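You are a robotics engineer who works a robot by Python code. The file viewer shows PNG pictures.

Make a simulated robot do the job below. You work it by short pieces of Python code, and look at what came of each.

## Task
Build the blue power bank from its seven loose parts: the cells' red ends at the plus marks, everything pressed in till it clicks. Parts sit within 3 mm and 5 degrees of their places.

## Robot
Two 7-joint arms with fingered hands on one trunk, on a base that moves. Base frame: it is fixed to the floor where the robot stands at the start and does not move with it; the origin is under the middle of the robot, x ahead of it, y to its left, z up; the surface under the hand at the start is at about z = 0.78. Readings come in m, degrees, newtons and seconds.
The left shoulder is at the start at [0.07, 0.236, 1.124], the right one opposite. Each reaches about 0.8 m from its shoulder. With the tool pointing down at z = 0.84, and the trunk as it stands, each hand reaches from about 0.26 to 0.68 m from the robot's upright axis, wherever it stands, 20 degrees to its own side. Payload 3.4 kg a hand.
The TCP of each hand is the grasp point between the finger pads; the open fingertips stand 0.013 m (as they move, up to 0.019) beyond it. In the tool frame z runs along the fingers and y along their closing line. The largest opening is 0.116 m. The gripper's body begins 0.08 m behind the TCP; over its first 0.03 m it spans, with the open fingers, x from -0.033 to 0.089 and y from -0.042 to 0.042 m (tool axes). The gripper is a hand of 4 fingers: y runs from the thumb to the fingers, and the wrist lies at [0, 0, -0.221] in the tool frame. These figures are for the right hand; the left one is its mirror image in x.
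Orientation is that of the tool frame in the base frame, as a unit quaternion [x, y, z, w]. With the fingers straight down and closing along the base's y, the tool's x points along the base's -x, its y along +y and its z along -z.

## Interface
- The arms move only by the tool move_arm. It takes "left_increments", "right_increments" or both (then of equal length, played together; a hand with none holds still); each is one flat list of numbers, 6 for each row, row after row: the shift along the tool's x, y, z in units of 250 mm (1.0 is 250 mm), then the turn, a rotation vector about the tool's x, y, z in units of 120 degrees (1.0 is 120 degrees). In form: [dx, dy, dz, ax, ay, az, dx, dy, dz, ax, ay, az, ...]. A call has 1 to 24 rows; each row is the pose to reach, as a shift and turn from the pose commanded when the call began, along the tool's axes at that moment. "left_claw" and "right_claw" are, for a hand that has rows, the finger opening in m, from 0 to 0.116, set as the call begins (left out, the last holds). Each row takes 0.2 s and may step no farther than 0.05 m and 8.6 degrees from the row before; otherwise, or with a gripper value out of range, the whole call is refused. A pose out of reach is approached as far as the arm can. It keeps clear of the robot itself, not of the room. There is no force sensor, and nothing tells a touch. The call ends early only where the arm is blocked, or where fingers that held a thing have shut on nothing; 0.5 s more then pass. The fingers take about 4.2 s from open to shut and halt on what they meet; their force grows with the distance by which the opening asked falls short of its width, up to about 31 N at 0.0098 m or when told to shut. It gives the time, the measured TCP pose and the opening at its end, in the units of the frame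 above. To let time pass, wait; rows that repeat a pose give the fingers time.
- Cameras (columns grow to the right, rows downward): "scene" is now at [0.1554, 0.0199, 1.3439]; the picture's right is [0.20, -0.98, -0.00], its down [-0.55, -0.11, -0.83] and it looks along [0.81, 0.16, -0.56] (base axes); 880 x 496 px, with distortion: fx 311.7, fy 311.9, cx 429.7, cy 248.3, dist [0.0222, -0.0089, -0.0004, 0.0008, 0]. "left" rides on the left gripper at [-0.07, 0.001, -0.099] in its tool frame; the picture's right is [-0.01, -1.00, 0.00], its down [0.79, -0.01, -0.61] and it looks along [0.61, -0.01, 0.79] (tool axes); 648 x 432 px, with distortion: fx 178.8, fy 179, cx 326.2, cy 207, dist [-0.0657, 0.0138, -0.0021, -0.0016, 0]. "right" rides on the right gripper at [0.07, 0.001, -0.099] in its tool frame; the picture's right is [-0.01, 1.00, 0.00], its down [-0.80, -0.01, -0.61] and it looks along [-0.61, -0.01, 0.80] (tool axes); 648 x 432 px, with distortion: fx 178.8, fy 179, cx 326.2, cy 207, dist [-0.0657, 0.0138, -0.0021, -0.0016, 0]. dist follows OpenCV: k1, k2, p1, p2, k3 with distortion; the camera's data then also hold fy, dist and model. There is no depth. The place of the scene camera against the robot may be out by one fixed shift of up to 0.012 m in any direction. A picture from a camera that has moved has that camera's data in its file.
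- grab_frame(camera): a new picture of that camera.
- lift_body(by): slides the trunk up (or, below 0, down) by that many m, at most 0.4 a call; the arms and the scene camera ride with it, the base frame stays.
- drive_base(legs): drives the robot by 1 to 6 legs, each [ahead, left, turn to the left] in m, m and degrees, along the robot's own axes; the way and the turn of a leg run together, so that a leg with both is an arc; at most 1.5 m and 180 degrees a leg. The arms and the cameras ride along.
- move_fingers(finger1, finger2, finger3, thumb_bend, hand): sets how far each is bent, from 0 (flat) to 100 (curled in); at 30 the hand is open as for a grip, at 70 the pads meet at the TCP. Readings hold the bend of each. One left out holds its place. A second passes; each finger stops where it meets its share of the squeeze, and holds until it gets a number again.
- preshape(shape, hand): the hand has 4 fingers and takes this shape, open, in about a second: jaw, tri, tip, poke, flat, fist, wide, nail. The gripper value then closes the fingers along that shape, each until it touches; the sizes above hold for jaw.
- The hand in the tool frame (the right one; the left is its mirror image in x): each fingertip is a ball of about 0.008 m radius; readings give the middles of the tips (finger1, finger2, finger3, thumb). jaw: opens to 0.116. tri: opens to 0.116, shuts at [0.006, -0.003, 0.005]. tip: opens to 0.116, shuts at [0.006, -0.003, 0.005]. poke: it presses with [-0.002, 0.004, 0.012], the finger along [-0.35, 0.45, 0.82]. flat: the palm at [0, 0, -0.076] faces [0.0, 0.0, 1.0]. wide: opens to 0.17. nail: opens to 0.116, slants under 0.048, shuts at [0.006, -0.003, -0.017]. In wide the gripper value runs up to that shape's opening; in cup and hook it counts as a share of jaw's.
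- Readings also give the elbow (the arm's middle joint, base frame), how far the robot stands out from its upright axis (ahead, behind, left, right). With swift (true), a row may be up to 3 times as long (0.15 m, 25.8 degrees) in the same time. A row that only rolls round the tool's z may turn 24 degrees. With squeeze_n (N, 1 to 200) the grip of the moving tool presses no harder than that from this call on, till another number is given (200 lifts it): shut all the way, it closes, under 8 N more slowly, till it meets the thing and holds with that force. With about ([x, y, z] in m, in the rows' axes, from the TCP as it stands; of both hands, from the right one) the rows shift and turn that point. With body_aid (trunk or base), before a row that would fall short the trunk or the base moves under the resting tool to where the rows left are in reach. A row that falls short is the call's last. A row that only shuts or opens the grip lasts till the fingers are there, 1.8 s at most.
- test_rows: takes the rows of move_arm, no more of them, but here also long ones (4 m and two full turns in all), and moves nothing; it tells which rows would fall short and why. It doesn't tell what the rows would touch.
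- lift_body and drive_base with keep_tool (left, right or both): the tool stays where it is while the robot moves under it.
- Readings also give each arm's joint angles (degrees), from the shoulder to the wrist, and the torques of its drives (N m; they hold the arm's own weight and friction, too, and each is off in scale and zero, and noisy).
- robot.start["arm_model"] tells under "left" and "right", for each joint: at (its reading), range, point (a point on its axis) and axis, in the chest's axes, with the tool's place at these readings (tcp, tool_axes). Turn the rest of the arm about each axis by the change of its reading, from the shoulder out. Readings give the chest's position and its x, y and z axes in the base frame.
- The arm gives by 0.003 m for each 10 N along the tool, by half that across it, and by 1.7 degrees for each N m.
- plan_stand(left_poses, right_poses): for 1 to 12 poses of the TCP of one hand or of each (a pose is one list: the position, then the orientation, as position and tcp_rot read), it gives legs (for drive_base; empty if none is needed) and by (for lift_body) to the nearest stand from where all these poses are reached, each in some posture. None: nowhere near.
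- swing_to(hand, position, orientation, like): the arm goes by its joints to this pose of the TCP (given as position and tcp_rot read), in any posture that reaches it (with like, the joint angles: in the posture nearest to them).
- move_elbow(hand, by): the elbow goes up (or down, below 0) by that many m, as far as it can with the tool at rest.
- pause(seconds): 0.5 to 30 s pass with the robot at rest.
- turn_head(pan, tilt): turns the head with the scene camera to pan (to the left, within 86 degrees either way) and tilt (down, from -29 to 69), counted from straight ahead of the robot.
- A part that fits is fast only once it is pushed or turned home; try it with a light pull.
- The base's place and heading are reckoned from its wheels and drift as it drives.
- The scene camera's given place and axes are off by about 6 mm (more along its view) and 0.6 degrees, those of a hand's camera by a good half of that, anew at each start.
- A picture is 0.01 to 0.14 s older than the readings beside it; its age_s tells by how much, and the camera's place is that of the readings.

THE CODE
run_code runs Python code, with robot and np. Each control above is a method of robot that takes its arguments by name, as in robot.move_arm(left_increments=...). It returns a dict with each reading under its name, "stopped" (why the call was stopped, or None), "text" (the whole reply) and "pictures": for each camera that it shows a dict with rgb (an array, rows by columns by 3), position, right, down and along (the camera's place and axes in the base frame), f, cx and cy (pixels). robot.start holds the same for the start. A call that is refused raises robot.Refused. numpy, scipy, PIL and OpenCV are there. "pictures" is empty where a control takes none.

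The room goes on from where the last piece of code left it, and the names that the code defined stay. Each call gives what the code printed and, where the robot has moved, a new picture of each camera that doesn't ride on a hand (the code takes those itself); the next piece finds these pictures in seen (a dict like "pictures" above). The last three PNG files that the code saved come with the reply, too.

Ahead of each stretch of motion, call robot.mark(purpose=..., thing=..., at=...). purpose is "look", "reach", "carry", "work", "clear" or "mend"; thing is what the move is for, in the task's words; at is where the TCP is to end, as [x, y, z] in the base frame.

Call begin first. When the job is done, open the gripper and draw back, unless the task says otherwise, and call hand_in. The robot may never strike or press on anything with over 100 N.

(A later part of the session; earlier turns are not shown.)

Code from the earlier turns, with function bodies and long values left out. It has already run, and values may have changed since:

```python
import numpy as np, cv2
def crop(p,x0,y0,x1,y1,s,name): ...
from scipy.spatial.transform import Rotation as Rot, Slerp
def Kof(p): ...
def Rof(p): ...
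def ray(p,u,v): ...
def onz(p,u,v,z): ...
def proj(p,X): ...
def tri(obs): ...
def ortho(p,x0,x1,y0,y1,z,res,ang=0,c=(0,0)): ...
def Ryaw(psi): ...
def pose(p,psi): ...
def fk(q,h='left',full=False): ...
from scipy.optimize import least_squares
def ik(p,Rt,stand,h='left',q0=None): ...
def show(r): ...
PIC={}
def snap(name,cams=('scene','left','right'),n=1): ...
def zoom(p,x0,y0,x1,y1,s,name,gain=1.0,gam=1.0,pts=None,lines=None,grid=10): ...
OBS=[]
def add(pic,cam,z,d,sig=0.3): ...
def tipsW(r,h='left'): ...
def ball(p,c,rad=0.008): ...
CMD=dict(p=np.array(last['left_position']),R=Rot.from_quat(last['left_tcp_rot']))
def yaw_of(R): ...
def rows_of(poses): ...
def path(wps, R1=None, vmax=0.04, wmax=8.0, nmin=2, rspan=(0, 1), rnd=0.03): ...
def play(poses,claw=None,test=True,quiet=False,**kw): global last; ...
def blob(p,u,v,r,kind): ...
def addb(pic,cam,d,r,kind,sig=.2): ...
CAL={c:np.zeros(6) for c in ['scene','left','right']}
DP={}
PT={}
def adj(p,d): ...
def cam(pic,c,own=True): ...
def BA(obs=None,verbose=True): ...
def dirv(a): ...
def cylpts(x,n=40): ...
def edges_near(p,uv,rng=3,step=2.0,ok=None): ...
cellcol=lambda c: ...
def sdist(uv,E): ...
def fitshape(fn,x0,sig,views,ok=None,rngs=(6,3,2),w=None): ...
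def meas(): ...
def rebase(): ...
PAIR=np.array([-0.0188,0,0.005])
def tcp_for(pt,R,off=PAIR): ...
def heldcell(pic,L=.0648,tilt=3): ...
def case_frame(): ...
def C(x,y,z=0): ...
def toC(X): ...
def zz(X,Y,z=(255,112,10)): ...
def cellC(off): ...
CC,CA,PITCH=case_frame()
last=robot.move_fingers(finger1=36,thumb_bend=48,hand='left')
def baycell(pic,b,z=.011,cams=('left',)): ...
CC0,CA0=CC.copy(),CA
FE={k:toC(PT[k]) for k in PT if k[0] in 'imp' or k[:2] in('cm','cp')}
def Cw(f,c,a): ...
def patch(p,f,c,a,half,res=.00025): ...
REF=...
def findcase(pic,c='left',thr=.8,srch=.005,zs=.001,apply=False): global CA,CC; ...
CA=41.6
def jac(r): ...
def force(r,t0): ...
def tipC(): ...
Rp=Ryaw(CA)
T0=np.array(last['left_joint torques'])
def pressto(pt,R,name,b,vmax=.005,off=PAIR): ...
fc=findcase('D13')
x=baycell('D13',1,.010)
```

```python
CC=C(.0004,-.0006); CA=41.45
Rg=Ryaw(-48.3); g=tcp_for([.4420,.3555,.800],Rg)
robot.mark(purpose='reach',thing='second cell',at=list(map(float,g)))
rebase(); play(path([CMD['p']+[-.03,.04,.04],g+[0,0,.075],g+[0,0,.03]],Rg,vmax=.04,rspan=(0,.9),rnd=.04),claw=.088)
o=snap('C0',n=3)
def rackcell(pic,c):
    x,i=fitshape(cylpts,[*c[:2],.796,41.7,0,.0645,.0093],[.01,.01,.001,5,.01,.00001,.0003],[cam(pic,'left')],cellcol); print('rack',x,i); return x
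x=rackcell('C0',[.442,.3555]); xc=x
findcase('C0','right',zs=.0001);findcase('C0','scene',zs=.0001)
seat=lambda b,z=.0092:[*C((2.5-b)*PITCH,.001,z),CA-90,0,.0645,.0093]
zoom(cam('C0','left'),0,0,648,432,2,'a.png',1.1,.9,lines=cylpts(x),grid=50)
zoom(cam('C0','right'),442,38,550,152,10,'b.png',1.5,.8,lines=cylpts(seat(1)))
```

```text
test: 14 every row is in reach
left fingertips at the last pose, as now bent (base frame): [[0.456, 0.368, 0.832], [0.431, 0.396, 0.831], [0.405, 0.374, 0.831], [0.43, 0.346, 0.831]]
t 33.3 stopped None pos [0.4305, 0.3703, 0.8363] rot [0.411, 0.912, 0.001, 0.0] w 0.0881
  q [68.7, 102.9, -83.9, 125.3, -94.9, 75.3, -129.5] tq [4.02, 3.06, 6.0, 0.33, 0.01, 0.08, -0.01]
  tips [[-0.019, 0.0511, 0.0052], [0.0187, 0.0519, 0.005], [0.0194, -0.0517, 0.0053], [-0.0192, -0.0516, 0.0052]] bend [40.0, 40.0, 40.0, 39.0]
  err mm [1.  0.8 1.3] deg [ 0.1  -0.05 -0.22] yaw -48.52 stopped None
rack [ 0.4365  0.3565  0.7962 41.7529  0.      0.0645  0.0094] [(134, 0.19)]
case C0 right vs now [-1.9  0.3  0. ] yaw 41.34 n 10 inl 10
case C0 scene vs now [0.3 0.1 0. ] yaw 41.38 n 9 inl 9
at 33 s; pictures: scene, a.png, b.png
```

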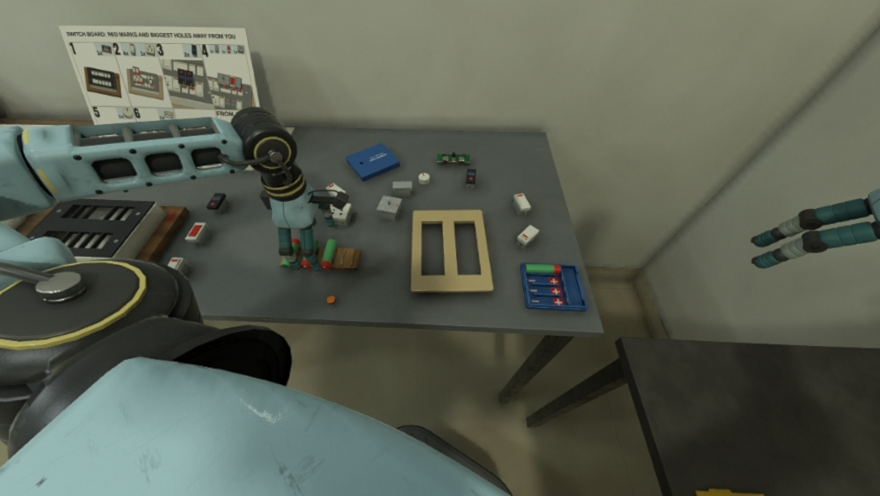

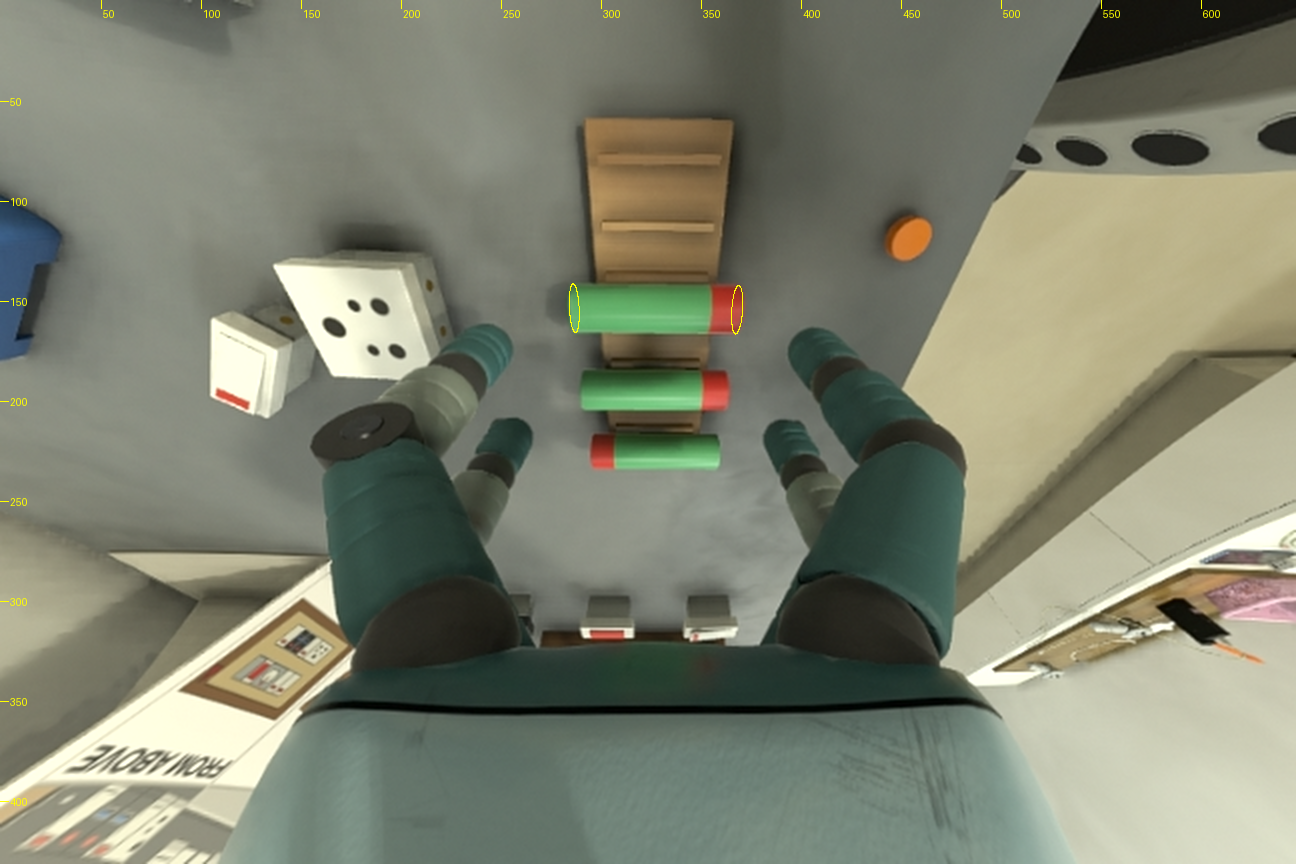

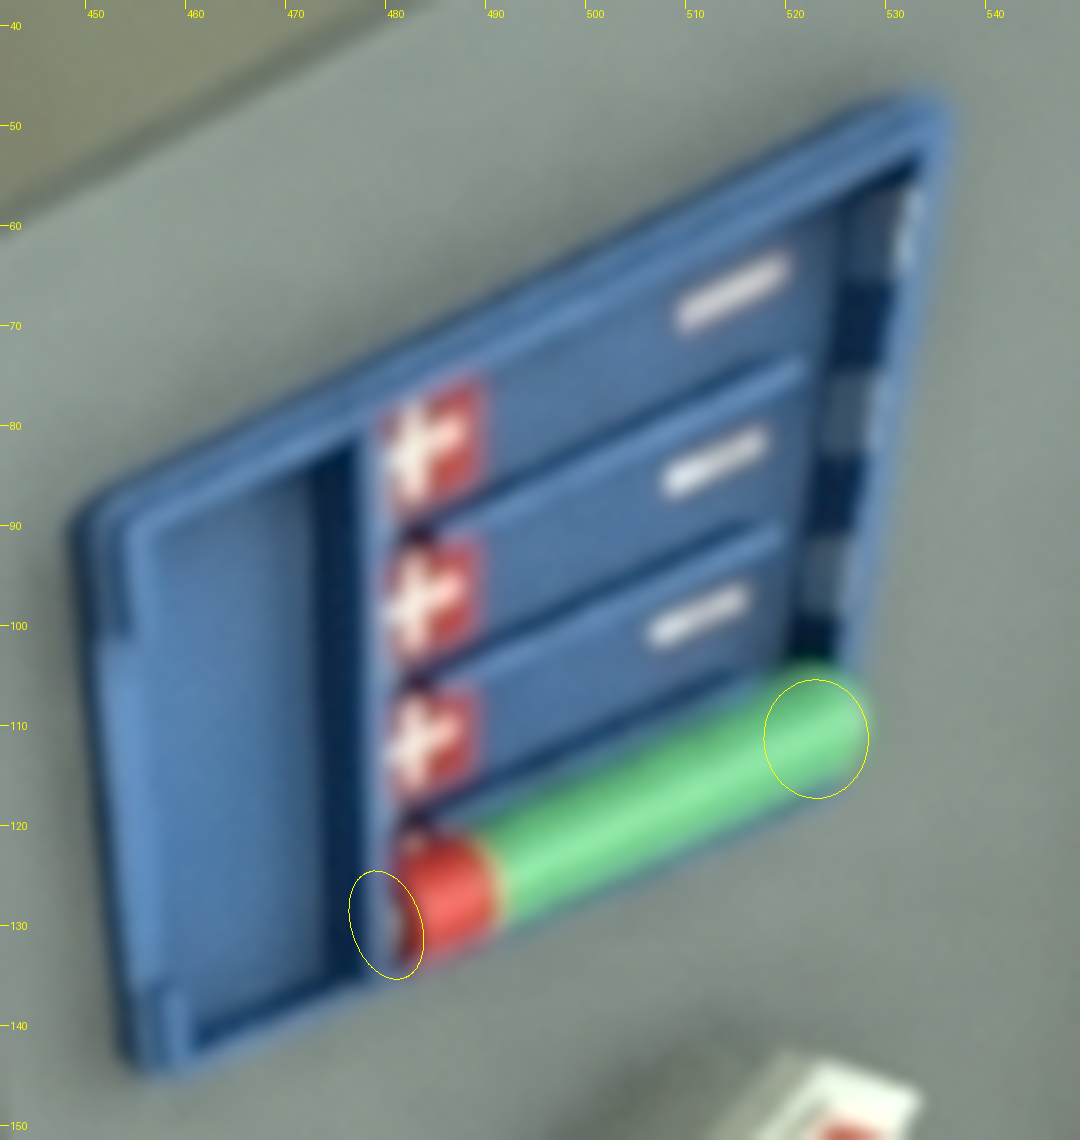

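```python
addb('C0','left',dict(sE=(167,163.5),sR=(189.5,153),sr=(177,152.5),sL=(198,175.5),sl=(186.5,175)),8,'dark',.25)
addb('C0','left',dict(red1=(116,199)),12,'red',.4)
print(proj(cam('C0','left'),[PT[k] for k in ['sE','sR','sr','sL','sl','red1']]))
old={k:v.copy() for k,v in PT.items()}; oldCAL={k:v.copy() for k,v in CAL.items()}
import inspect
BA()
c_,a_,pi_=case_frame(); print(c_-CC0,a_-CA0,pi_)
for k in ['D0','D1','C0']: rackcell(k,[.44,.356])
x,i=fitshape(cylpts,[.44,.356,.796,41.7,0,.0645,.0093],[.01,.01,.01,5,.01,.003,.0003],[cam(k,'left') for k in ['D0','D1','C0']],cellcol); print(x,i)
p=cam('C0','left')
zoom(p,220,110,430,250,6,'a.png',1.2,.8,lines=[ball(p,c) for c in tipsW(last)]+cylpts(x))
r_=PIC['C0']['r'];p_=PIC['C0']['left'];Rt=Rot.from_quat(r_['left_tcp_rot']).as_matrix(); print(Rt.T@(p_['position']-r_['left_position']))
```

```text
C0 left sE 166.7 163.23 80.1
C0 left sR 189.43 152.92 54.9
C0 left sr 176.56 152.44 25.1
C0 left sL 198.13 175.22 43.1
C0 left sl 186.24 174.72 21.2
C0 left red1 115.62 198.97 68.5
[[161.6488 159.8571]
 [183.7481 148.4912]
 [171.2887 148.6477]
 [193.408  171.9676]
 [181.429  171.3949]
 [110.8843 196.3125]]
scene [-4.28  3.39 -5.14] [ 0.28 -0.21 -0.22] sd [2.1  2.84 2.3 ] [0.23 0.19 0.14]
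left [ 0.13 -1.86  0.91] [-0.46  0.5  -0.31] sd [0.35 1.68 2.18] [0.11 0.08 0.08]
right [-3.06  4.55  2.54] [-0.29  0.03 -0.24] sd [1.84 2.34 2.67] [0.31 0.26 0.26]
('A0', 'left') 38 rms 0.21 worst dn 1.08 d [-0.19 -0.07  0.72] [-0.06 -0.01 -0.05]
('A0', 'right') 21 rms 0.27 worst ifl 0.8 d [-0.03  0.04  0.01] [-0.02  0.   -0.01]
('A0', 'scene') 29 rms 0.18 worst df 0.65 d [-0.    0.   -0.01] [ 0.01 -0.01 -0.01]
('C0', 'left') 6 rms 0.14 worst sR 0.26 d [-0.12 -0.13 -0.08] [ 0.05  0.   -0.01]
('D0', 'left') 19 rms 0.13 worst w2fl 0.33 d [ 0.07 -0.09 -0.4 ] [0.   0.03 0.01]
('D1', 'left') 8 rms 0.12 worst sR 0.26 d [-0.02  0.13  0.04] [ 0.02 -0.03  0.09]
('D4', 'left') 18 rms 0.14 worst w2nl 0.53 d [ 0.24  0.1  -0.46] [-0.03  0.02 -0.04]
('D6', 'left') 12 rms 0.11 worst ifl 0.25 d [0.02 0.04 0.29] [-0.01  0.01 -0.01]
[0.0004 0.0015 0.0004] 0.3621738205394749 0.022175403394248533
rack [ 0.4396  0.3554  0.7959 42.285   0.0001  0.0645  0.0093] [(134, 0.19)]
rack [ 0.4398  0.3556  0.7968 42.2696  0.0003  0.0645  0.0093] [(224, 0.21)]
rack [ 0.4385  0.3562  0.7964 42.0949  0.      0.0645  0.0094] [(134, 0.2)]
[ 0.4395  0.3557  0.799  42.2516  0.0006  0.0632  0.0091] [(135, 0.2), (224, 0.21), (133, 0.22)]
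[-0.0683 -0.0006 -0.0991]
at 33 s; pictures: a.png
```

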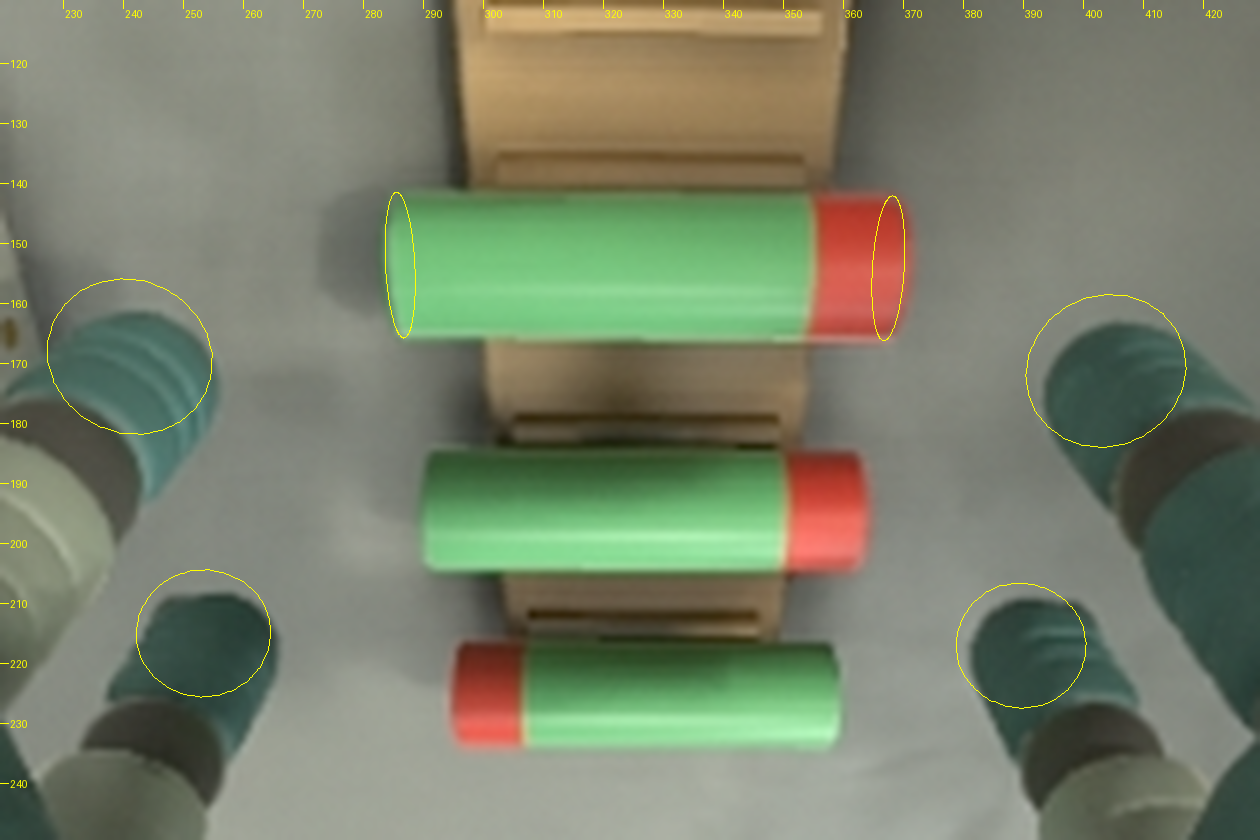

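```python
ps_=[];rs_=[]
for k in PIC:
    r_=PIC[k]['r'];p_=PIC[k]['left'];Rt=Rot.from_quat(r_['left_tcp_rot']).as_matrix()
    ps_.append(Rt.T@(p_['position']-r_['left_position'])); rs_.append(Rt.T@Rof(p_))
CT_p=np.mean(ps_,0);CT_R=Rot.from_matrix(rs_).mean().as_matrix(); print(CT_p,np.std(ps_,0))
def tcp_pic(pic):
    p=PIC[pic]['left']; Rt=Rof(p)@CT_R.T; return p['position']-Rt@CT_p,Rot.from_matrix(Rt)
def rebase_pic(pic): CMD['p'],CMD['R']=tcp_pic(pic)
def tips_pic(pic): p,R=tcp_pic(pic); return p+R.apply(PIC[pic]['r']['left_fingertips'])
def BA(obs=None,verbose=True,pvt=.0007):
    obs=OBS if obs is None else obs
    from collections import Counter
    cnt=Counter(o[2] for o in obs); obs=[o for o in obs if cnt[o[2]]>1]
    names=sorted(set(o[2] for o in obs)); views=sorted(set(o[:2] for o in obs)); cs=list(CAL)
    X0=[tri([(cam(o[0],o[1]),o[3],o[4]) for o in obs if o[2]==k])[0] for k in names]
    x0=np.r_[np.concatenate([CAL[c] for c in cs]),np.zeros(6*len(views)),np.ravel(X0)]
    pri=dict(scene=np.r_[[.009]*3,[np.radians(.6)]*3],left=np.r_[.003,.003,.004,[np.radians(.4)]*3],right=np.r_[.003,.003,.004,[np.radians(.4)]*3])
    pv=np.r_[[pvt]*3,[np.radians(.1)]*3]
    G={v:(np.array([names.index(o[2]) for o in obs if o[:2]==v]),np.array([o[3:6] for o in obs if o[:2]==v])) for v in views}
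    tp,tR=tcp_pic('C0'); mid=tp+tR.apply([[-.019,0,.005],[.019,0,.005]])
    def f(x,rep=False):
        X=x[18+6*len(views):].reshape(-1,3); r=[x[6*i:6*i+6]/pri[c] for i,c in enumerate(cs)]
        e=proj(adj(PIC['C0']['left'],x[6:12]),mid)-[[324.75,173.7],[324.0,218.4]]; r.append((e/[.6,1.]).ravel())
        if rep: print('tips',e)
        for j,v in enumerate(views):
            d=x[18+6*j:24+6*j]; i=cs.index(v[1]); r.append(d/pv)
            e=proj(adj(PIC[v[0]][v[1]],x[6*i:6*i+6]+d),X[G[v][0]])-G[v][1][:,:2]
            r.append((e/G[v][1][:,2:3]).ravel())
            if rep: print(v,len(e),'rms',round(np.sqrt((e**2).mean()),2),'d',np.round(d[:3]*1000,2),np.round(np.degrees(d[3:]),2))
        return np.concatenate(r)
    s=least_squares(f,x0,x_scale=1e-3,loss='soft_l1',f_scale=2.5); x=s.x
    sd=np.sqrt(np.diag(np.linalg.inv(s.jac.T@s.jac)))
    for i,c in enumerate(cs):
        CAL[c]=x[6*i:6*i+6]; print(c,np.round(CAL[c][:3]*1000,2),np.round(np.degrees(CAL[c][3:]),2),'sd',np.round(sd[6*i:6*i+3]*1000,2),np.round(np.degrees(sd[6*i+3:6*i+6]),2))
    for j,v in enumerate(views): DP[v]=x[18+6*j:24+6*j]
    PT.update(zip(names,x[18+6*len(views):].reshape(-1,3)))
    if verbose: f(x,True)
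BA()
c_,a_,PITCH=case_frame(); print(c_-CC0,a_-CA0,PITCH)
CC=CC+c_-CC0; CA=CA+a_-CA0; CC0,CA0=c_,a_
for c in REF: REF[c]=[(a,CC0,CA0,d) for a,b,c_2,d in REF[c]]
def toC0(X): d=np.array(X)-CC0; return np.stack([d@dirv(CA0),d@dirv(CA0+90),d[...,2]],-1)
for k in FE:
    if k in PT: FE[k]=toC0(PT[k])
print({k:np.round(v*1000,1) for k,v in FE.items()})
def camr(pic,c='left'): return cam(pic,c,own=False)
x,i=fitshape(cylpts,[.44,.356,.796,41.7,0,.0645,.0093],[.01,.01,.01,5,.01,.003,.0003],[cam(k,'left') for k in ['D0','D1','C0']],cellcol); print(x,i)
def rackcell(pic,c):
    x,i=fitshape(cylpts,[*c[:2],.797,42,0,.064,.0092],[.01,.01,.001,5,.01,.00001,.0003],[camr(pic)],cellcol); print('rack',x,i); return x
xc=rackcell('C0',[.44,.356]); xb=rackcell('C0',[.413,.385]); xa=rackcell('C0',[.388,.413])
p=camr('C0')
zoom(p,220,110,430,250,6,'a.png',1.2,.8,lines=[ball(p,c) for c in tips_pic('C0')]+cylpts(xc))
```

```text
[-0.0702  0.0012 -0.0994] [0.0007 0.0007 0.0007]
scene [-4.97  3.49 -4.64] [ 0.22 -0.14 -0.11] sd [2.33 2.57 1.48] [0.23 0.21 0.15]
left [ 0.73 -2.16  1.88] [-0.33  0.43 -0.28] sd [0.35 0.58 1.01] [0.12 0.11 0.11]
right [-3.79  3.79  2.95] [-0.25 -0.03 -0.22] sd [1.99 2.13 2.24] [0.31 0.26 0.26]
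tips [[ 0.2968 -0.5272]
 [ 0.3379  0.2989]]
('A0', 'left') 38 rms 0.21 d [-0.51  0.15  1.06] [-0.03 -0.   -0.02]
('A0', 'right') 21 rms 0.27 d [-0.19  0.19  0.09] [-0.02 -0.   -0.01]
('A0', 'scene') 29 rms 0.17 d [-0.03  0.02 -0.03] [ 0.01 -0.   -0.  ]
('C0', 'left') 6 rms 0.14 d [-0.81 -0.37 -0.31] [ 0.03  0.   -0.02]
('D0', 'left') 19 rms 0.12 d [ 0.05 -0.02 -0.53] [-0.03 -0.   -0.  ]
('D1', 'left') 8 rms 0.12 d [-0.27  0.19 -0.09] [ 0.01 -0.03  0.05]
('D4', 'left') 18 rms 0.12 d [ 0.29  0.2  -0.49] [-0.01  0.   -0.03]
('D6', 'left') 12 rms 0.08 d [-0.02 -0.05  0.66] [-0. -0. -0.]
[ 0.0004  0.0011 -0.0013] 0.26889309267509276 0.022219950770897
{'m1': array([33.2, 21. , -0.1]), 'm2': array([11. , 21. , -0.1]), 'm3': array([-11.1,  21.1,  -0.1]), 'm4': array([-33.4,  21.1,  -0.2]), 'p1': array([ 33.4, -21.2,   0.3]), 'p2': array([ 11.1, -21. ,   0.1]), 'p3': array([-11.1, -21.1,   0. ]), 'p4': array([-33.2, -21. ,  -0. ]), 'cm1': array([33.1, 34.2,  9.3]), 'cm3': array([-11.4,  34.4,   9. ]), 'cm4': array([-33.8,  34.2,   9. ]), 'cp1': array([ 33.3, -33. ,  12.2]), 'cp3': array([-10.6, -32.8,  12.6]), 'cp4': array([-32.6, -32.8,  13. ]), 'ifl': array([42.9, 34.5,  9.6]), 'ifr': array([ 42.8, -64.7,   9.1]), 'inl': array([-43.1,  34.6,   9.1]), 'inr': array([-42.8, -63.9,   9.4]), 'notch_n': array([-30. , -64.5,   9.3]), 'div_n': array([-43. , -36. ,   9.3]), 'bfl_n': array([-43. , -63.8,   0. ])}
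[ 0.4398  0.3558  0.7977 42.1898  0.0004  0.0634  0.0092] [(135, 0.2), (224, 0.21), (132, 0.23)]
rack [ 0.4382  0.3556  0.7967 42.0435  0.      0.064   0.0093] [(134, 0.19)]
rack [ 0.4129  0.3838  0.7968 42.3976  0.      0.064   0.0092] [(111, 0.19)]
rack [ 0.3873  0.4113  0.797  41.8563  0.0001  0.064   0.0095] [(91, 0.21)]
at 33 s; pictures: a.png
```

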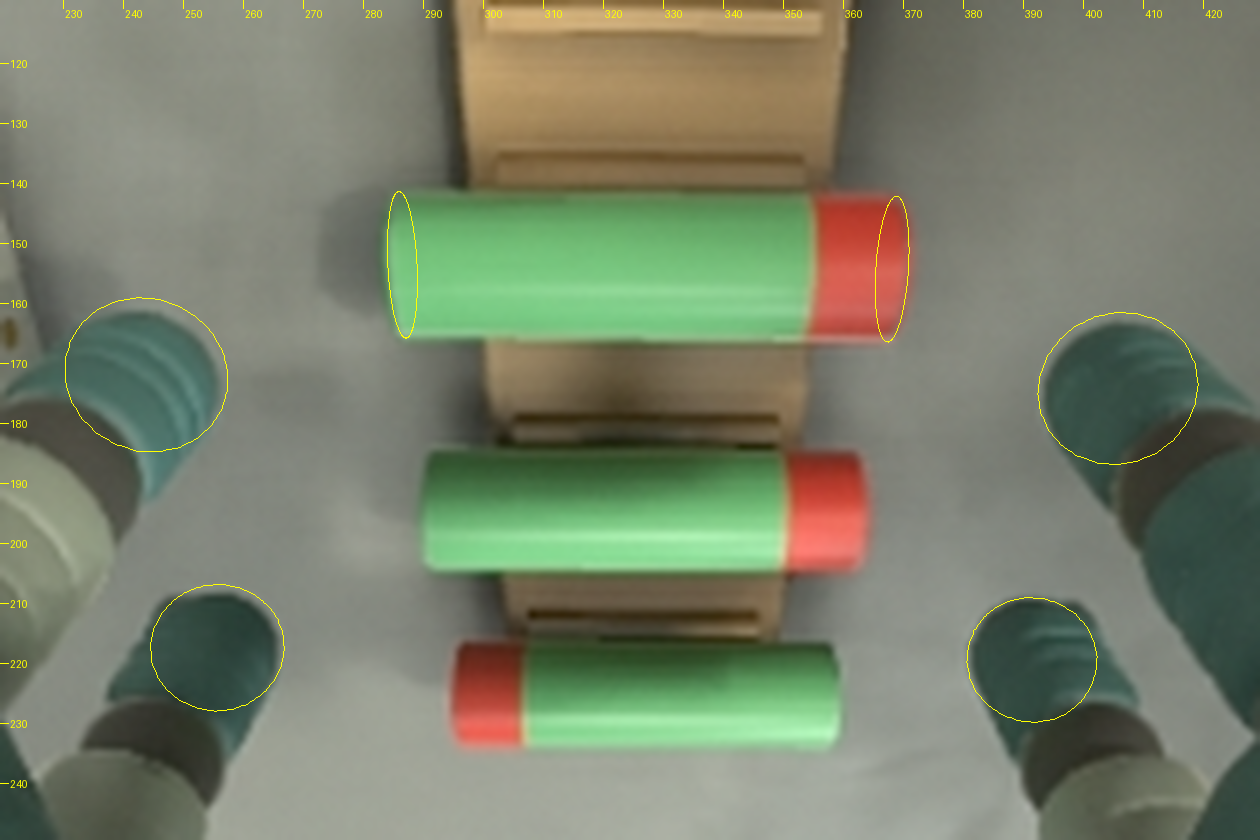

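```python
def heldcell(pic,L=.064,tilt=1.5):
    T=tips_pic(pic); c=(T[0]+T[3])/2-[0,0,.004]; tp,R=tcp_pic(pic)
    x,i=fitshape(cylpts,[*c,yaw_of(R)-90,0,L,.0093],[.01,.01,.01,5,tilt,.00001,.0003],[camr(pic)],cellcol)
    off=R.inv().apply(x[:3]-tp); dy=x[3]+90-yaw_of(R)
    print('held',i,'in tool',off,'dyaw',round(dy,2),'tilt',round(x[4],1)); return x,off,dy
def baycell(pic,b,z=.011,cams=('left',)):
    x,i=fitshape(cylpts,[*C((2.5-b)*PITCH,.001,z),CA-90,0,.064,.0093],[.002,.002,.01,2,1,.00001,.0003],[camr(pic,c) for c in cams],cellcol,rngs=(4,3,2))
    print('bay',b,np.round(toC(x[:3])*1000,1),'yaw',round(x[3]+90-CA,1),'tilt',round(x[4],1),i); return x
Rg=Ryaw(xc[3]-90); rebase_pic('C0')
play(path([tcp_for(xc[:3]+[0,0,.004],Rg)],Rg,vmax=.018),test=False,quiet=True)
snap('C1',cams=('left',),n=2); x,off,dy=heldcell('C1')
if abs(off[0]+.019)<.002 and abs(off[2]-.009)<.002:
    last=robot.move_fingers(finger1=53,thumb_bend=48,hand='left'); show(last)
    snap('C2',cams=('left',),n=2); x,off,dy=heldcell('C2')
    zoom(camr('C2'),220,110,430,250,6,'a.png',1.2,.8,lines=cylpts(x))
```

```text
err mm [ 3.1 -0.3  0.4] deg [-0.06  0.15 -0.1 ] yaw -48.05 stopped None
held [(153, 0.2)] in tool [-0.0185 -0.0004  0.0099] dyaw -0.31 tilt -1.2
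t 35.8 stopped None pos [0.4286, 0.3692, 0.806] rot [0.407, 0.913, -0.001, -0.001] w 0.0612
  q [65.6, 101.1, -86.8, 123.9, -98.0, 70.4, -128.1] tq [3.81, 3.85, 5.91, 0.54, 0.05, 0.02, -0.1]
  tips [[-0.0184, 0.0343, 0.0047], [0.0187, 0.0519, 0.005], [0.0194, -0.0517, 0.0053], [-0.019, -0.0425, 0.0036]] bend [52.0, 40.0, 40.0, 48.0]
held [(127, 0.21)] in tool [-0.0181 -0.0035  0.0088] dyaw -0.93 tilt -2.4
at 36 s; pictures: scene, a.png
```

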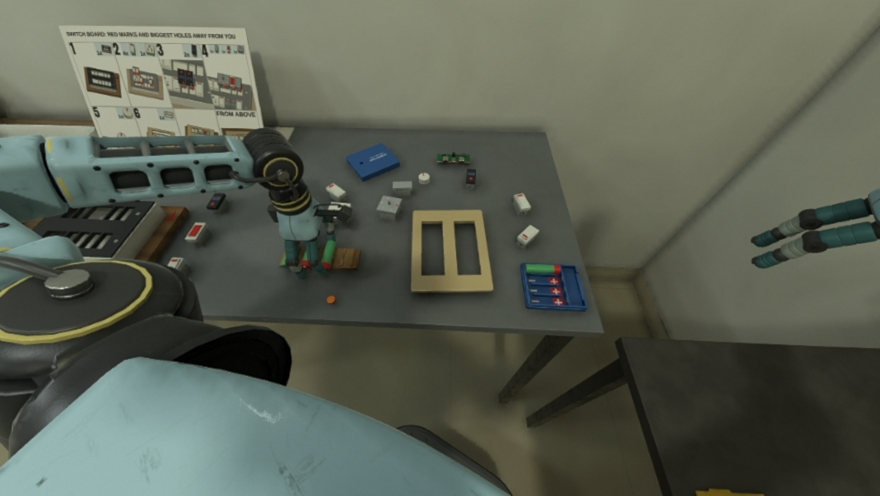

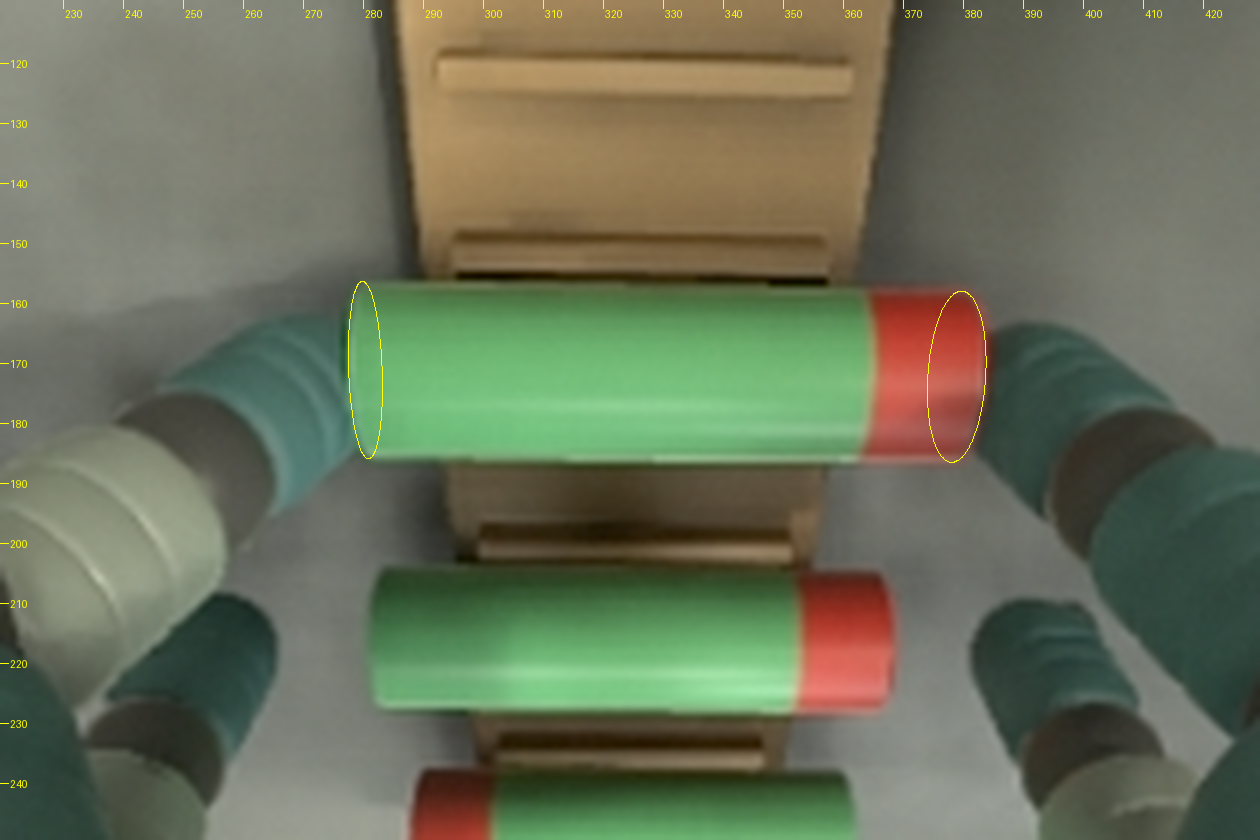

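```python
def carry_cell(b,off,dy,name,thing):
    Rp=Ryaw(CA-dy); g=tcp_for(C((2.5-b)*PITCH,.001,.029),Rp,off)
    robot.mark(purpose='carry',thing=thing,at=list(map(float,g-[0,0,.013])))
    rebase(); play(path([CMD['p']+[0,0,.075],g+[0,0,.06],g],Rp,vmax=0.038,rspan=(.08,.88),rnd=.04))
    snap(name,n=3)
    findcase(name,'right',zs=.0001);findcase(name,'scene',zs=.0001)
    fc=findcase(name,zs=.0007); x,off,dy=heldcell(name)
    print('cell vs case',np.round((toC(x[:3])-toC(fc[0]))*1000,1),round(x[3]+90-fc[1],2))
    lip=Cw([FE[k] for k in ['ifl','ifr','inr','inl','ifl']],*fc)
    zoom(camr(name),220,100,440,260,6,'a.png',1.2,.8,lines=cylpts(x)+[lip])
    return fc,x,off,dy
fc,x,off,dy=carry_cell(2,off,-.7,'C3','second cell')
```

```text
test: 16 every row is in reach
left fingertips at the last pose, as now bent (base frame): [[0.674, 0.047, 0.816], [0.634, 0.034, 0.816], [0.704, -0.042, 0.816], [0.726, -0.009, 0.817]]
t 40.3 stopped None pos [0.6842, 0.0083, 0.8214] rot [-0.363, 0.932, 0.0, 0.002] w 0.0611
  q [74.4, 14.5, -84.3, 82.8, -105.6, 89.6, 5.9] tq [12.98, -0.17, 6.48, 1.62, -0.05, 0.01, -0.05]
  tips [[-0.0193, 0.0356, 0.0055], [0.0187, 0.0519, 0.005], [0.0194, -0.0517, 0.0053], [-0.0193, -0.0399, 0.0049]] bend [51.0, 40.0, 40.0, 46.0]
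  err mm [1.4 0.9 0.3] deg [ 0.08 -0.21  0.14] yaw 42.56 stopped None
case C3 right vs now [-0.6  1.   0. ] yaw 41.53 n 8 inl 8
case C3 scene vs now [0.3 0.1 0. ] yaw 41.61 n 8 inl 8
case C3 left vs now [-0.3 -0.5  0.9] yaw 41.75 n 15 inl 14
held [(142, 0.19)] in tool [-0.0182 -0.0016  0.0095] dyaw 0.34 tilt -0.7
cell vs case [13.1  2.5 28.3] 1.13
at 40 s; pictures: scene, a.png
```

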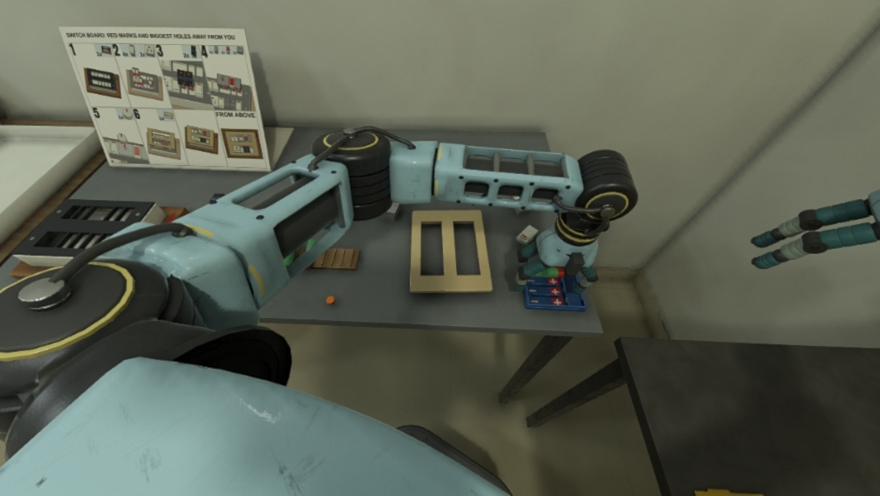

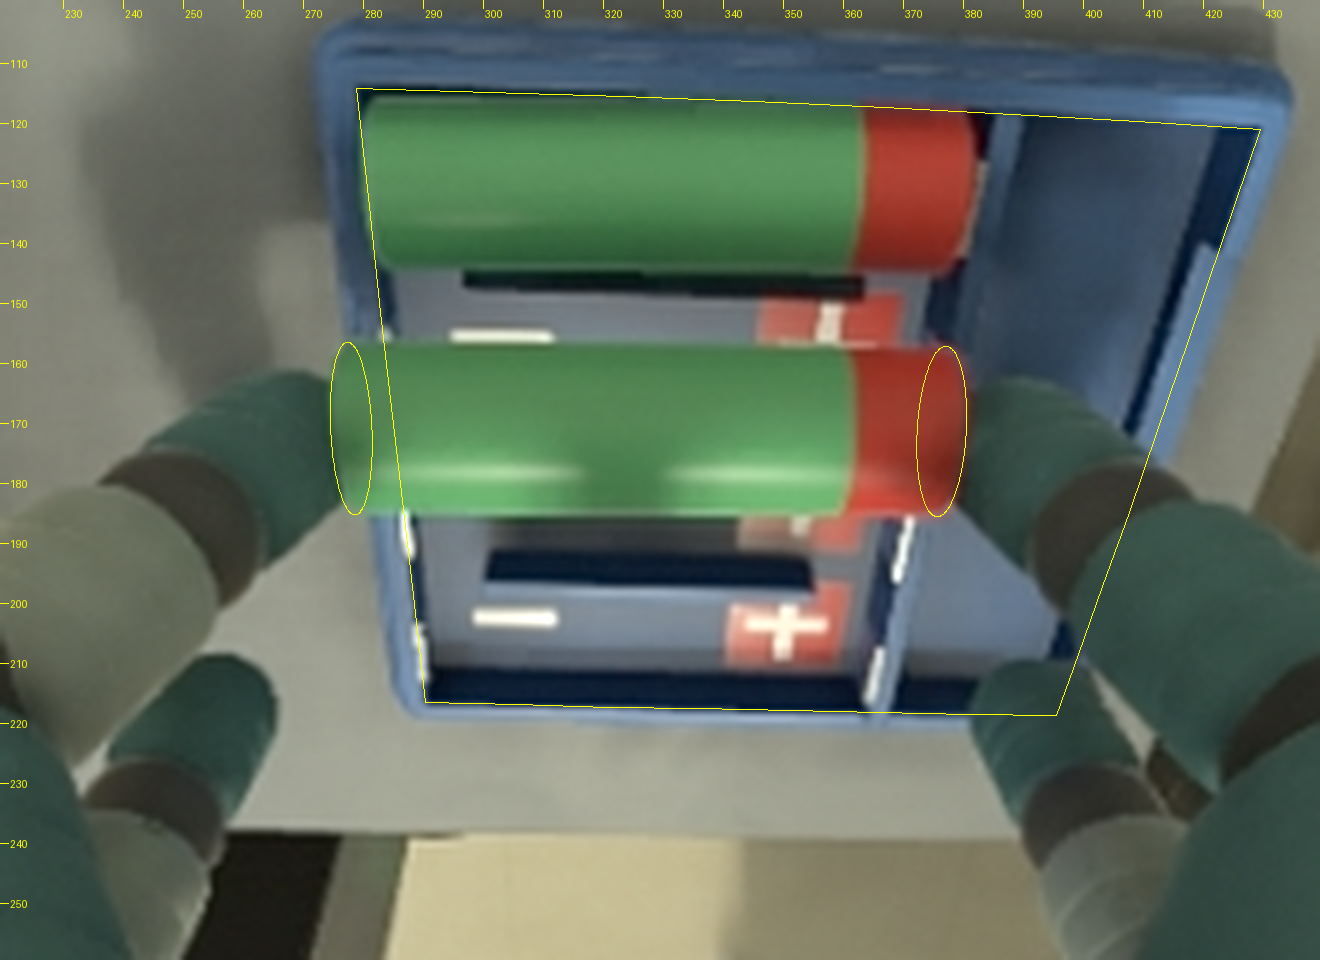

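```python
def lower_cell(b,pic,fc,off,dy,name,h=.0152):
    global last
    Rp=Ryaw(fc[1]-dy); rebase_pic(pic)
    t=Cw([(2.5-b)*PITCH,.001,h],*fc)[0]
    play(path([tcp_for(t+[0,0,.008],Rp,off),tcp_for(t,Rp,off)],Rp,vmax=.005,rspan=(0,.5),rnd=.002),test=False,quiet=True); print(last['left_joint torques'])
    snap(name,cams=('left',),n=2); f2=findcase(name,zs=.0007); x,o2,d2=heldcell(name)
    rel=(toC(x[:3])-toC(f2[0]))*1000; print('cell vs case',np.round(rel,1),round(x[3]+90-f2[1],2))
    zoom(camr(name),220,90,440,260,5,'a.png',1.2,.8,lines=cylpts(x))
    if abs(rel[0]-(2.5-b)*PITCH*1000)<1.5 and abs(rel[1]-1)<1.2 and rel[2]<17.5:
        last=robot.move_fingers(finger1=43,thumb_bend=42,hand='left'); show(last)
        snap(name+'r',n=2); f2=findcase(name+'r',zs=.0007); x=baycell(name+'r',b,.014); findcase(name+'r','scene',zs=.0001)
        print('cell vs case',np.round((toC(x[:3])-toC(f2[0]))*1000,1))
        zoom(camr(name+'r'),220,90,440,260,5,'b.png',1.2,.8,lines=cylpts(x))
    return f2
f2=lower_cell(2,'C3',fc,off,.2,'C4')
```

```text
err mm [-1.8 -0.3  0.7] deg [-0.23  0.28  0.18] yaw 41.73 stopped None
[12.42, -0.67, 6.2, 1.42, -0.07, -0.08, -0.08]
case C4 left vs now [-0.2  0.4 -1.1] yaw 41.98 n 17 inl 14
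held [(92, 0.19)] in tool [-0.0185 -0.0027  0.0089] dyaw 0.44 tilt -0.1
cell vs case [10.7  1.1 15.6] 0.12
t 43.2 stopped None pos [0.6822, 0.0053, 0.8097] rot [-0.356, 0.934, -0.001, -0.003] w 0.0813
  q [73.3, 13.9, -85.0, 81.8, -106.0, 88.4, 4.6] tq [13.06, -0.96, 6.35, 1.58, -0.04, 0.02, -0.07]
  tips [[-0.0184, 0.0468, 0.0048], [0.0187, 0.0519, 0.005], [0.0194, -0.0517, 0.0053], [-0.0184, -0.0493, 0.0053]] bend [43.0, 40.0, 40.0, 42.0]
case C4r left vs now [-0.1 -1.2 -1.1] yaw 42.07 n 17 inl 17
bay 2 [10.6 -0.3 14.4] yaw 0.6 tilt -0.4 [(109, 0.21)]
case C4r scene vs now [-0.3 -1.8 -0. ] yaw 41.86 n 6 inl 6
cell vs case [10.7  0.8 15.4]
at 43 s; pictures: scene, a.png, b.png
```

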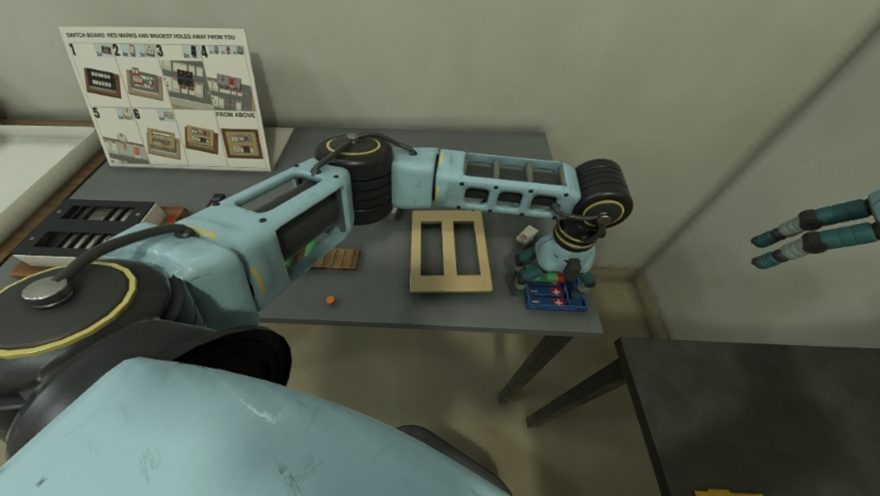

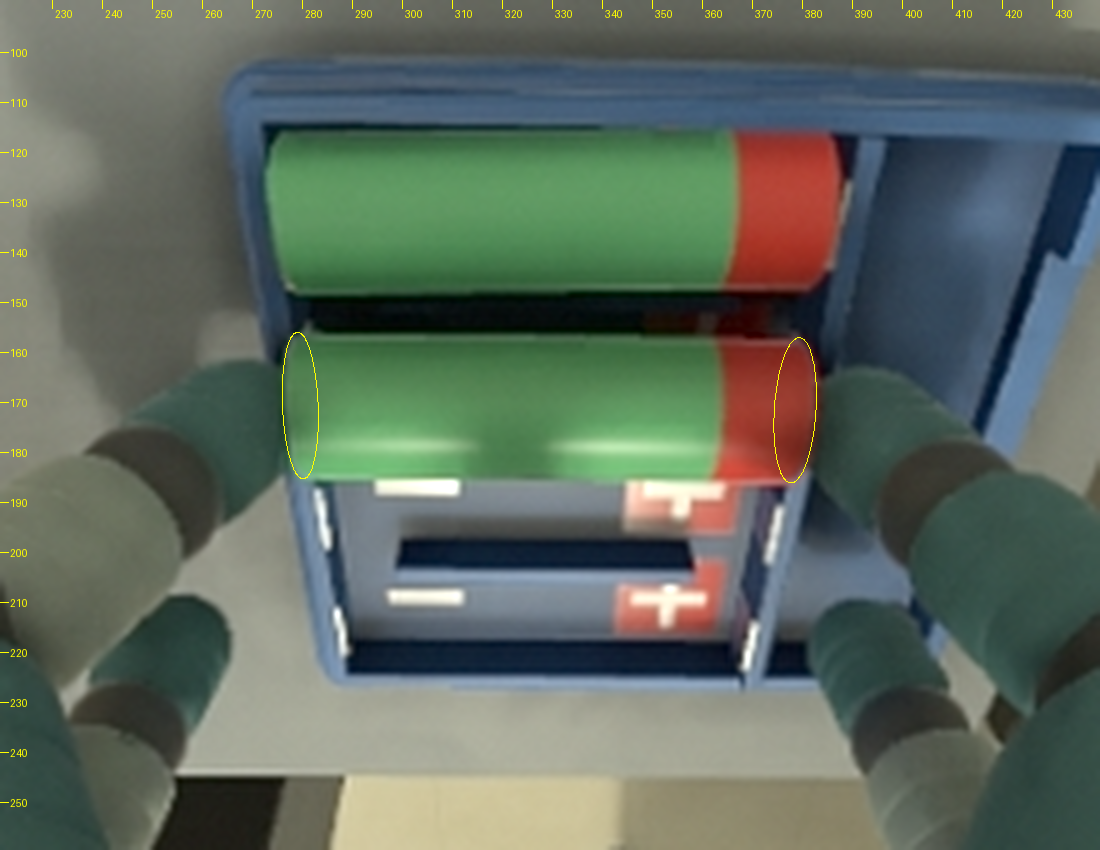

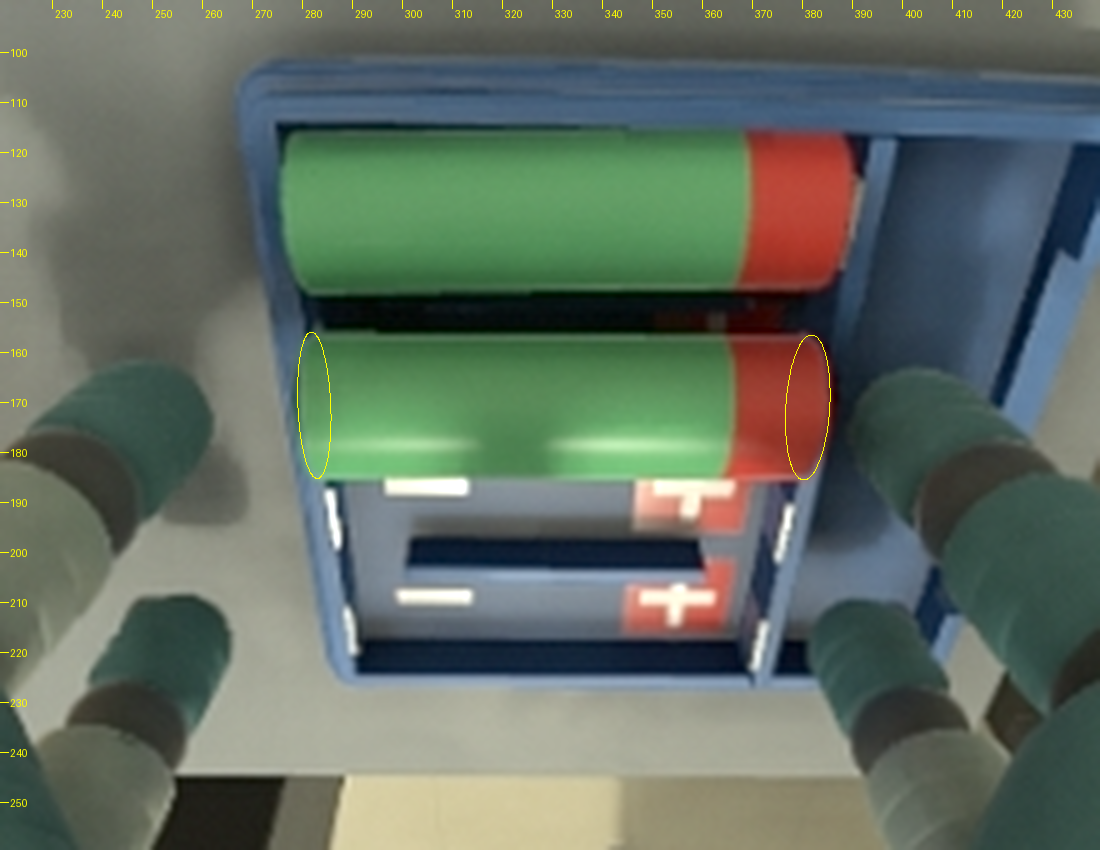

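```python
def press_cell(b,pic,f2,name,thing):
    global T0,CC,CA
    bx=(2.5-b)*PITCH; Rp=Ryaw(f2[1]); W=lambda x,y,z:Cw([x,y,z],*f2)[0]
    robot.mark(purpose='work',thing=thing,at=list(map(float,tcp_for(W(bx,.001,.026),Rp))))
    rebase_pic(pic); play(path([tcp_for(W(bx,.001,.040),Rp)],Rp,vmax=.02),test=False,quiet=True)
    play(path([tcp_for(W(bx+.0003,.001,.036),Rp)],Rp,nmin=10),claw=.018,test=False,quiet=True)
    T0=np.array(last['left_joint torques'])
    CC=np.r_[f2[0][:2],CC0[2]];CA=f2[1]; print(tipC(),last['left_width'])
    play(path([tcp_for(W(bx+.0005,.0005,.017),Rp)],Rp,vmax=.004),test=False,quiet=True)
    print('tips',tipC(),'F',force(last,T0))
    snap(name,cams=('left',),n=2); fc=findcase(name,thr=.75); x=baycell(name,b,.010)
    if fc: print('   rel',np.round((toC(x[:3])-toC(fc[0]))*1000,1))
    x1=baycell(name,b-1,.009)
    zoom(camr(name),220,50,440,260,5,'a.png',1.2,.8)
press_cell(2,'C4r',f2,'C5','second cell')
```

```text
err mm [-0.7 -0.4  2.6] deg [ 0.11  0.04 -0.23] yaw 41.84 stopped None
  err mm [ 0.3 -1.1  1.9] deg [ 0.11  0.04 -0.23] yaw 41.84 stopped None
[[11.3, 16.8, 37.6], [11.1, -17.3, 37.2]] 0.0176
  err mm [ 0.2 -1.4  9.7] deg [ 0.54 -0.77 -0.34] yaw 41.73 stopped None
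tips [[11.6, 17.0, 26.7], [10.8, -17.9, 26.6]] F (array([-0.6,  0.6, 20.2]), 19.6)
case C5 left vs now [-1.7 -1.3 -0.4] yaw 41.95 n 10 inl 10
bay 2 [9.5 0.1 7.9] yaw -0.1 tilt -0.0 [(52, 0.15)]
   rel [11.1  1.4  8.3]
bay 1 [32.3 -0.6  9.6] yaw -0.9 tilt -5.5 [(148, 0.3)]
at 49 s; pictures: scene, a.png
```

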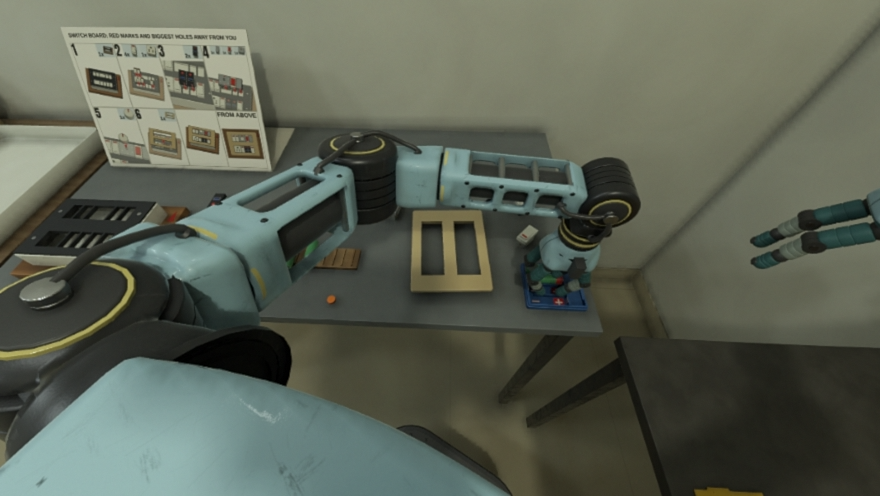

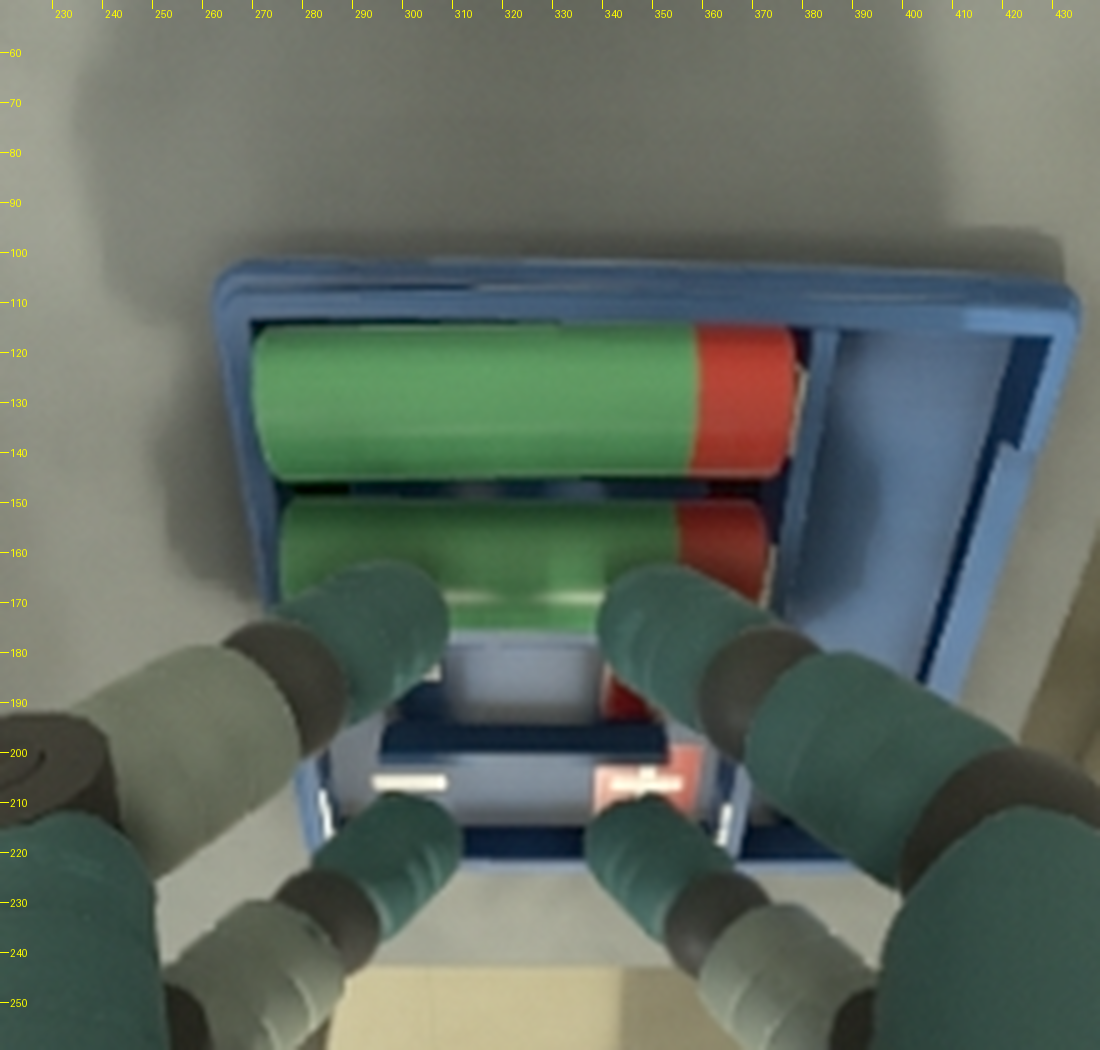

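```python
seatf=lambda b,fc,z=.0092,y=.001:[*Cw([(2.5-b)*PITCH,y,z],*fc)[0],fc[1]-90,0,.064,.0092]
for nm,fn in [('C3','a.png'),('C4r','b.png'),('C5','c.png')]:
    fc=findcase(nm,zs=.001,thr=.75)
    ln=cylpts(seatf(1,fc))+(cylpts(seatf(2,fc)) if nm=='C5' else [])
    u=int(proj(camr(nm),Cw([.033,0,.009],*fc))[0][0])
    zoom(camr(nm),u-68,102,u+72,170,11,fn,1.3,.7,lines=ln)
```

```text
case C3 left vs now [-0.1  0.7  1.1] yaw 41.69 n 15 inl 14
case C4r left vs now [-0.1  0.  -1.2] yaw 42.04 n 17 inl 15
case C5 left vs now [-1.7 -1.3 -0.4] yaw 41.95 n 10 inl 10
at 49 s; pictures: a.png, b.png, c.png
```

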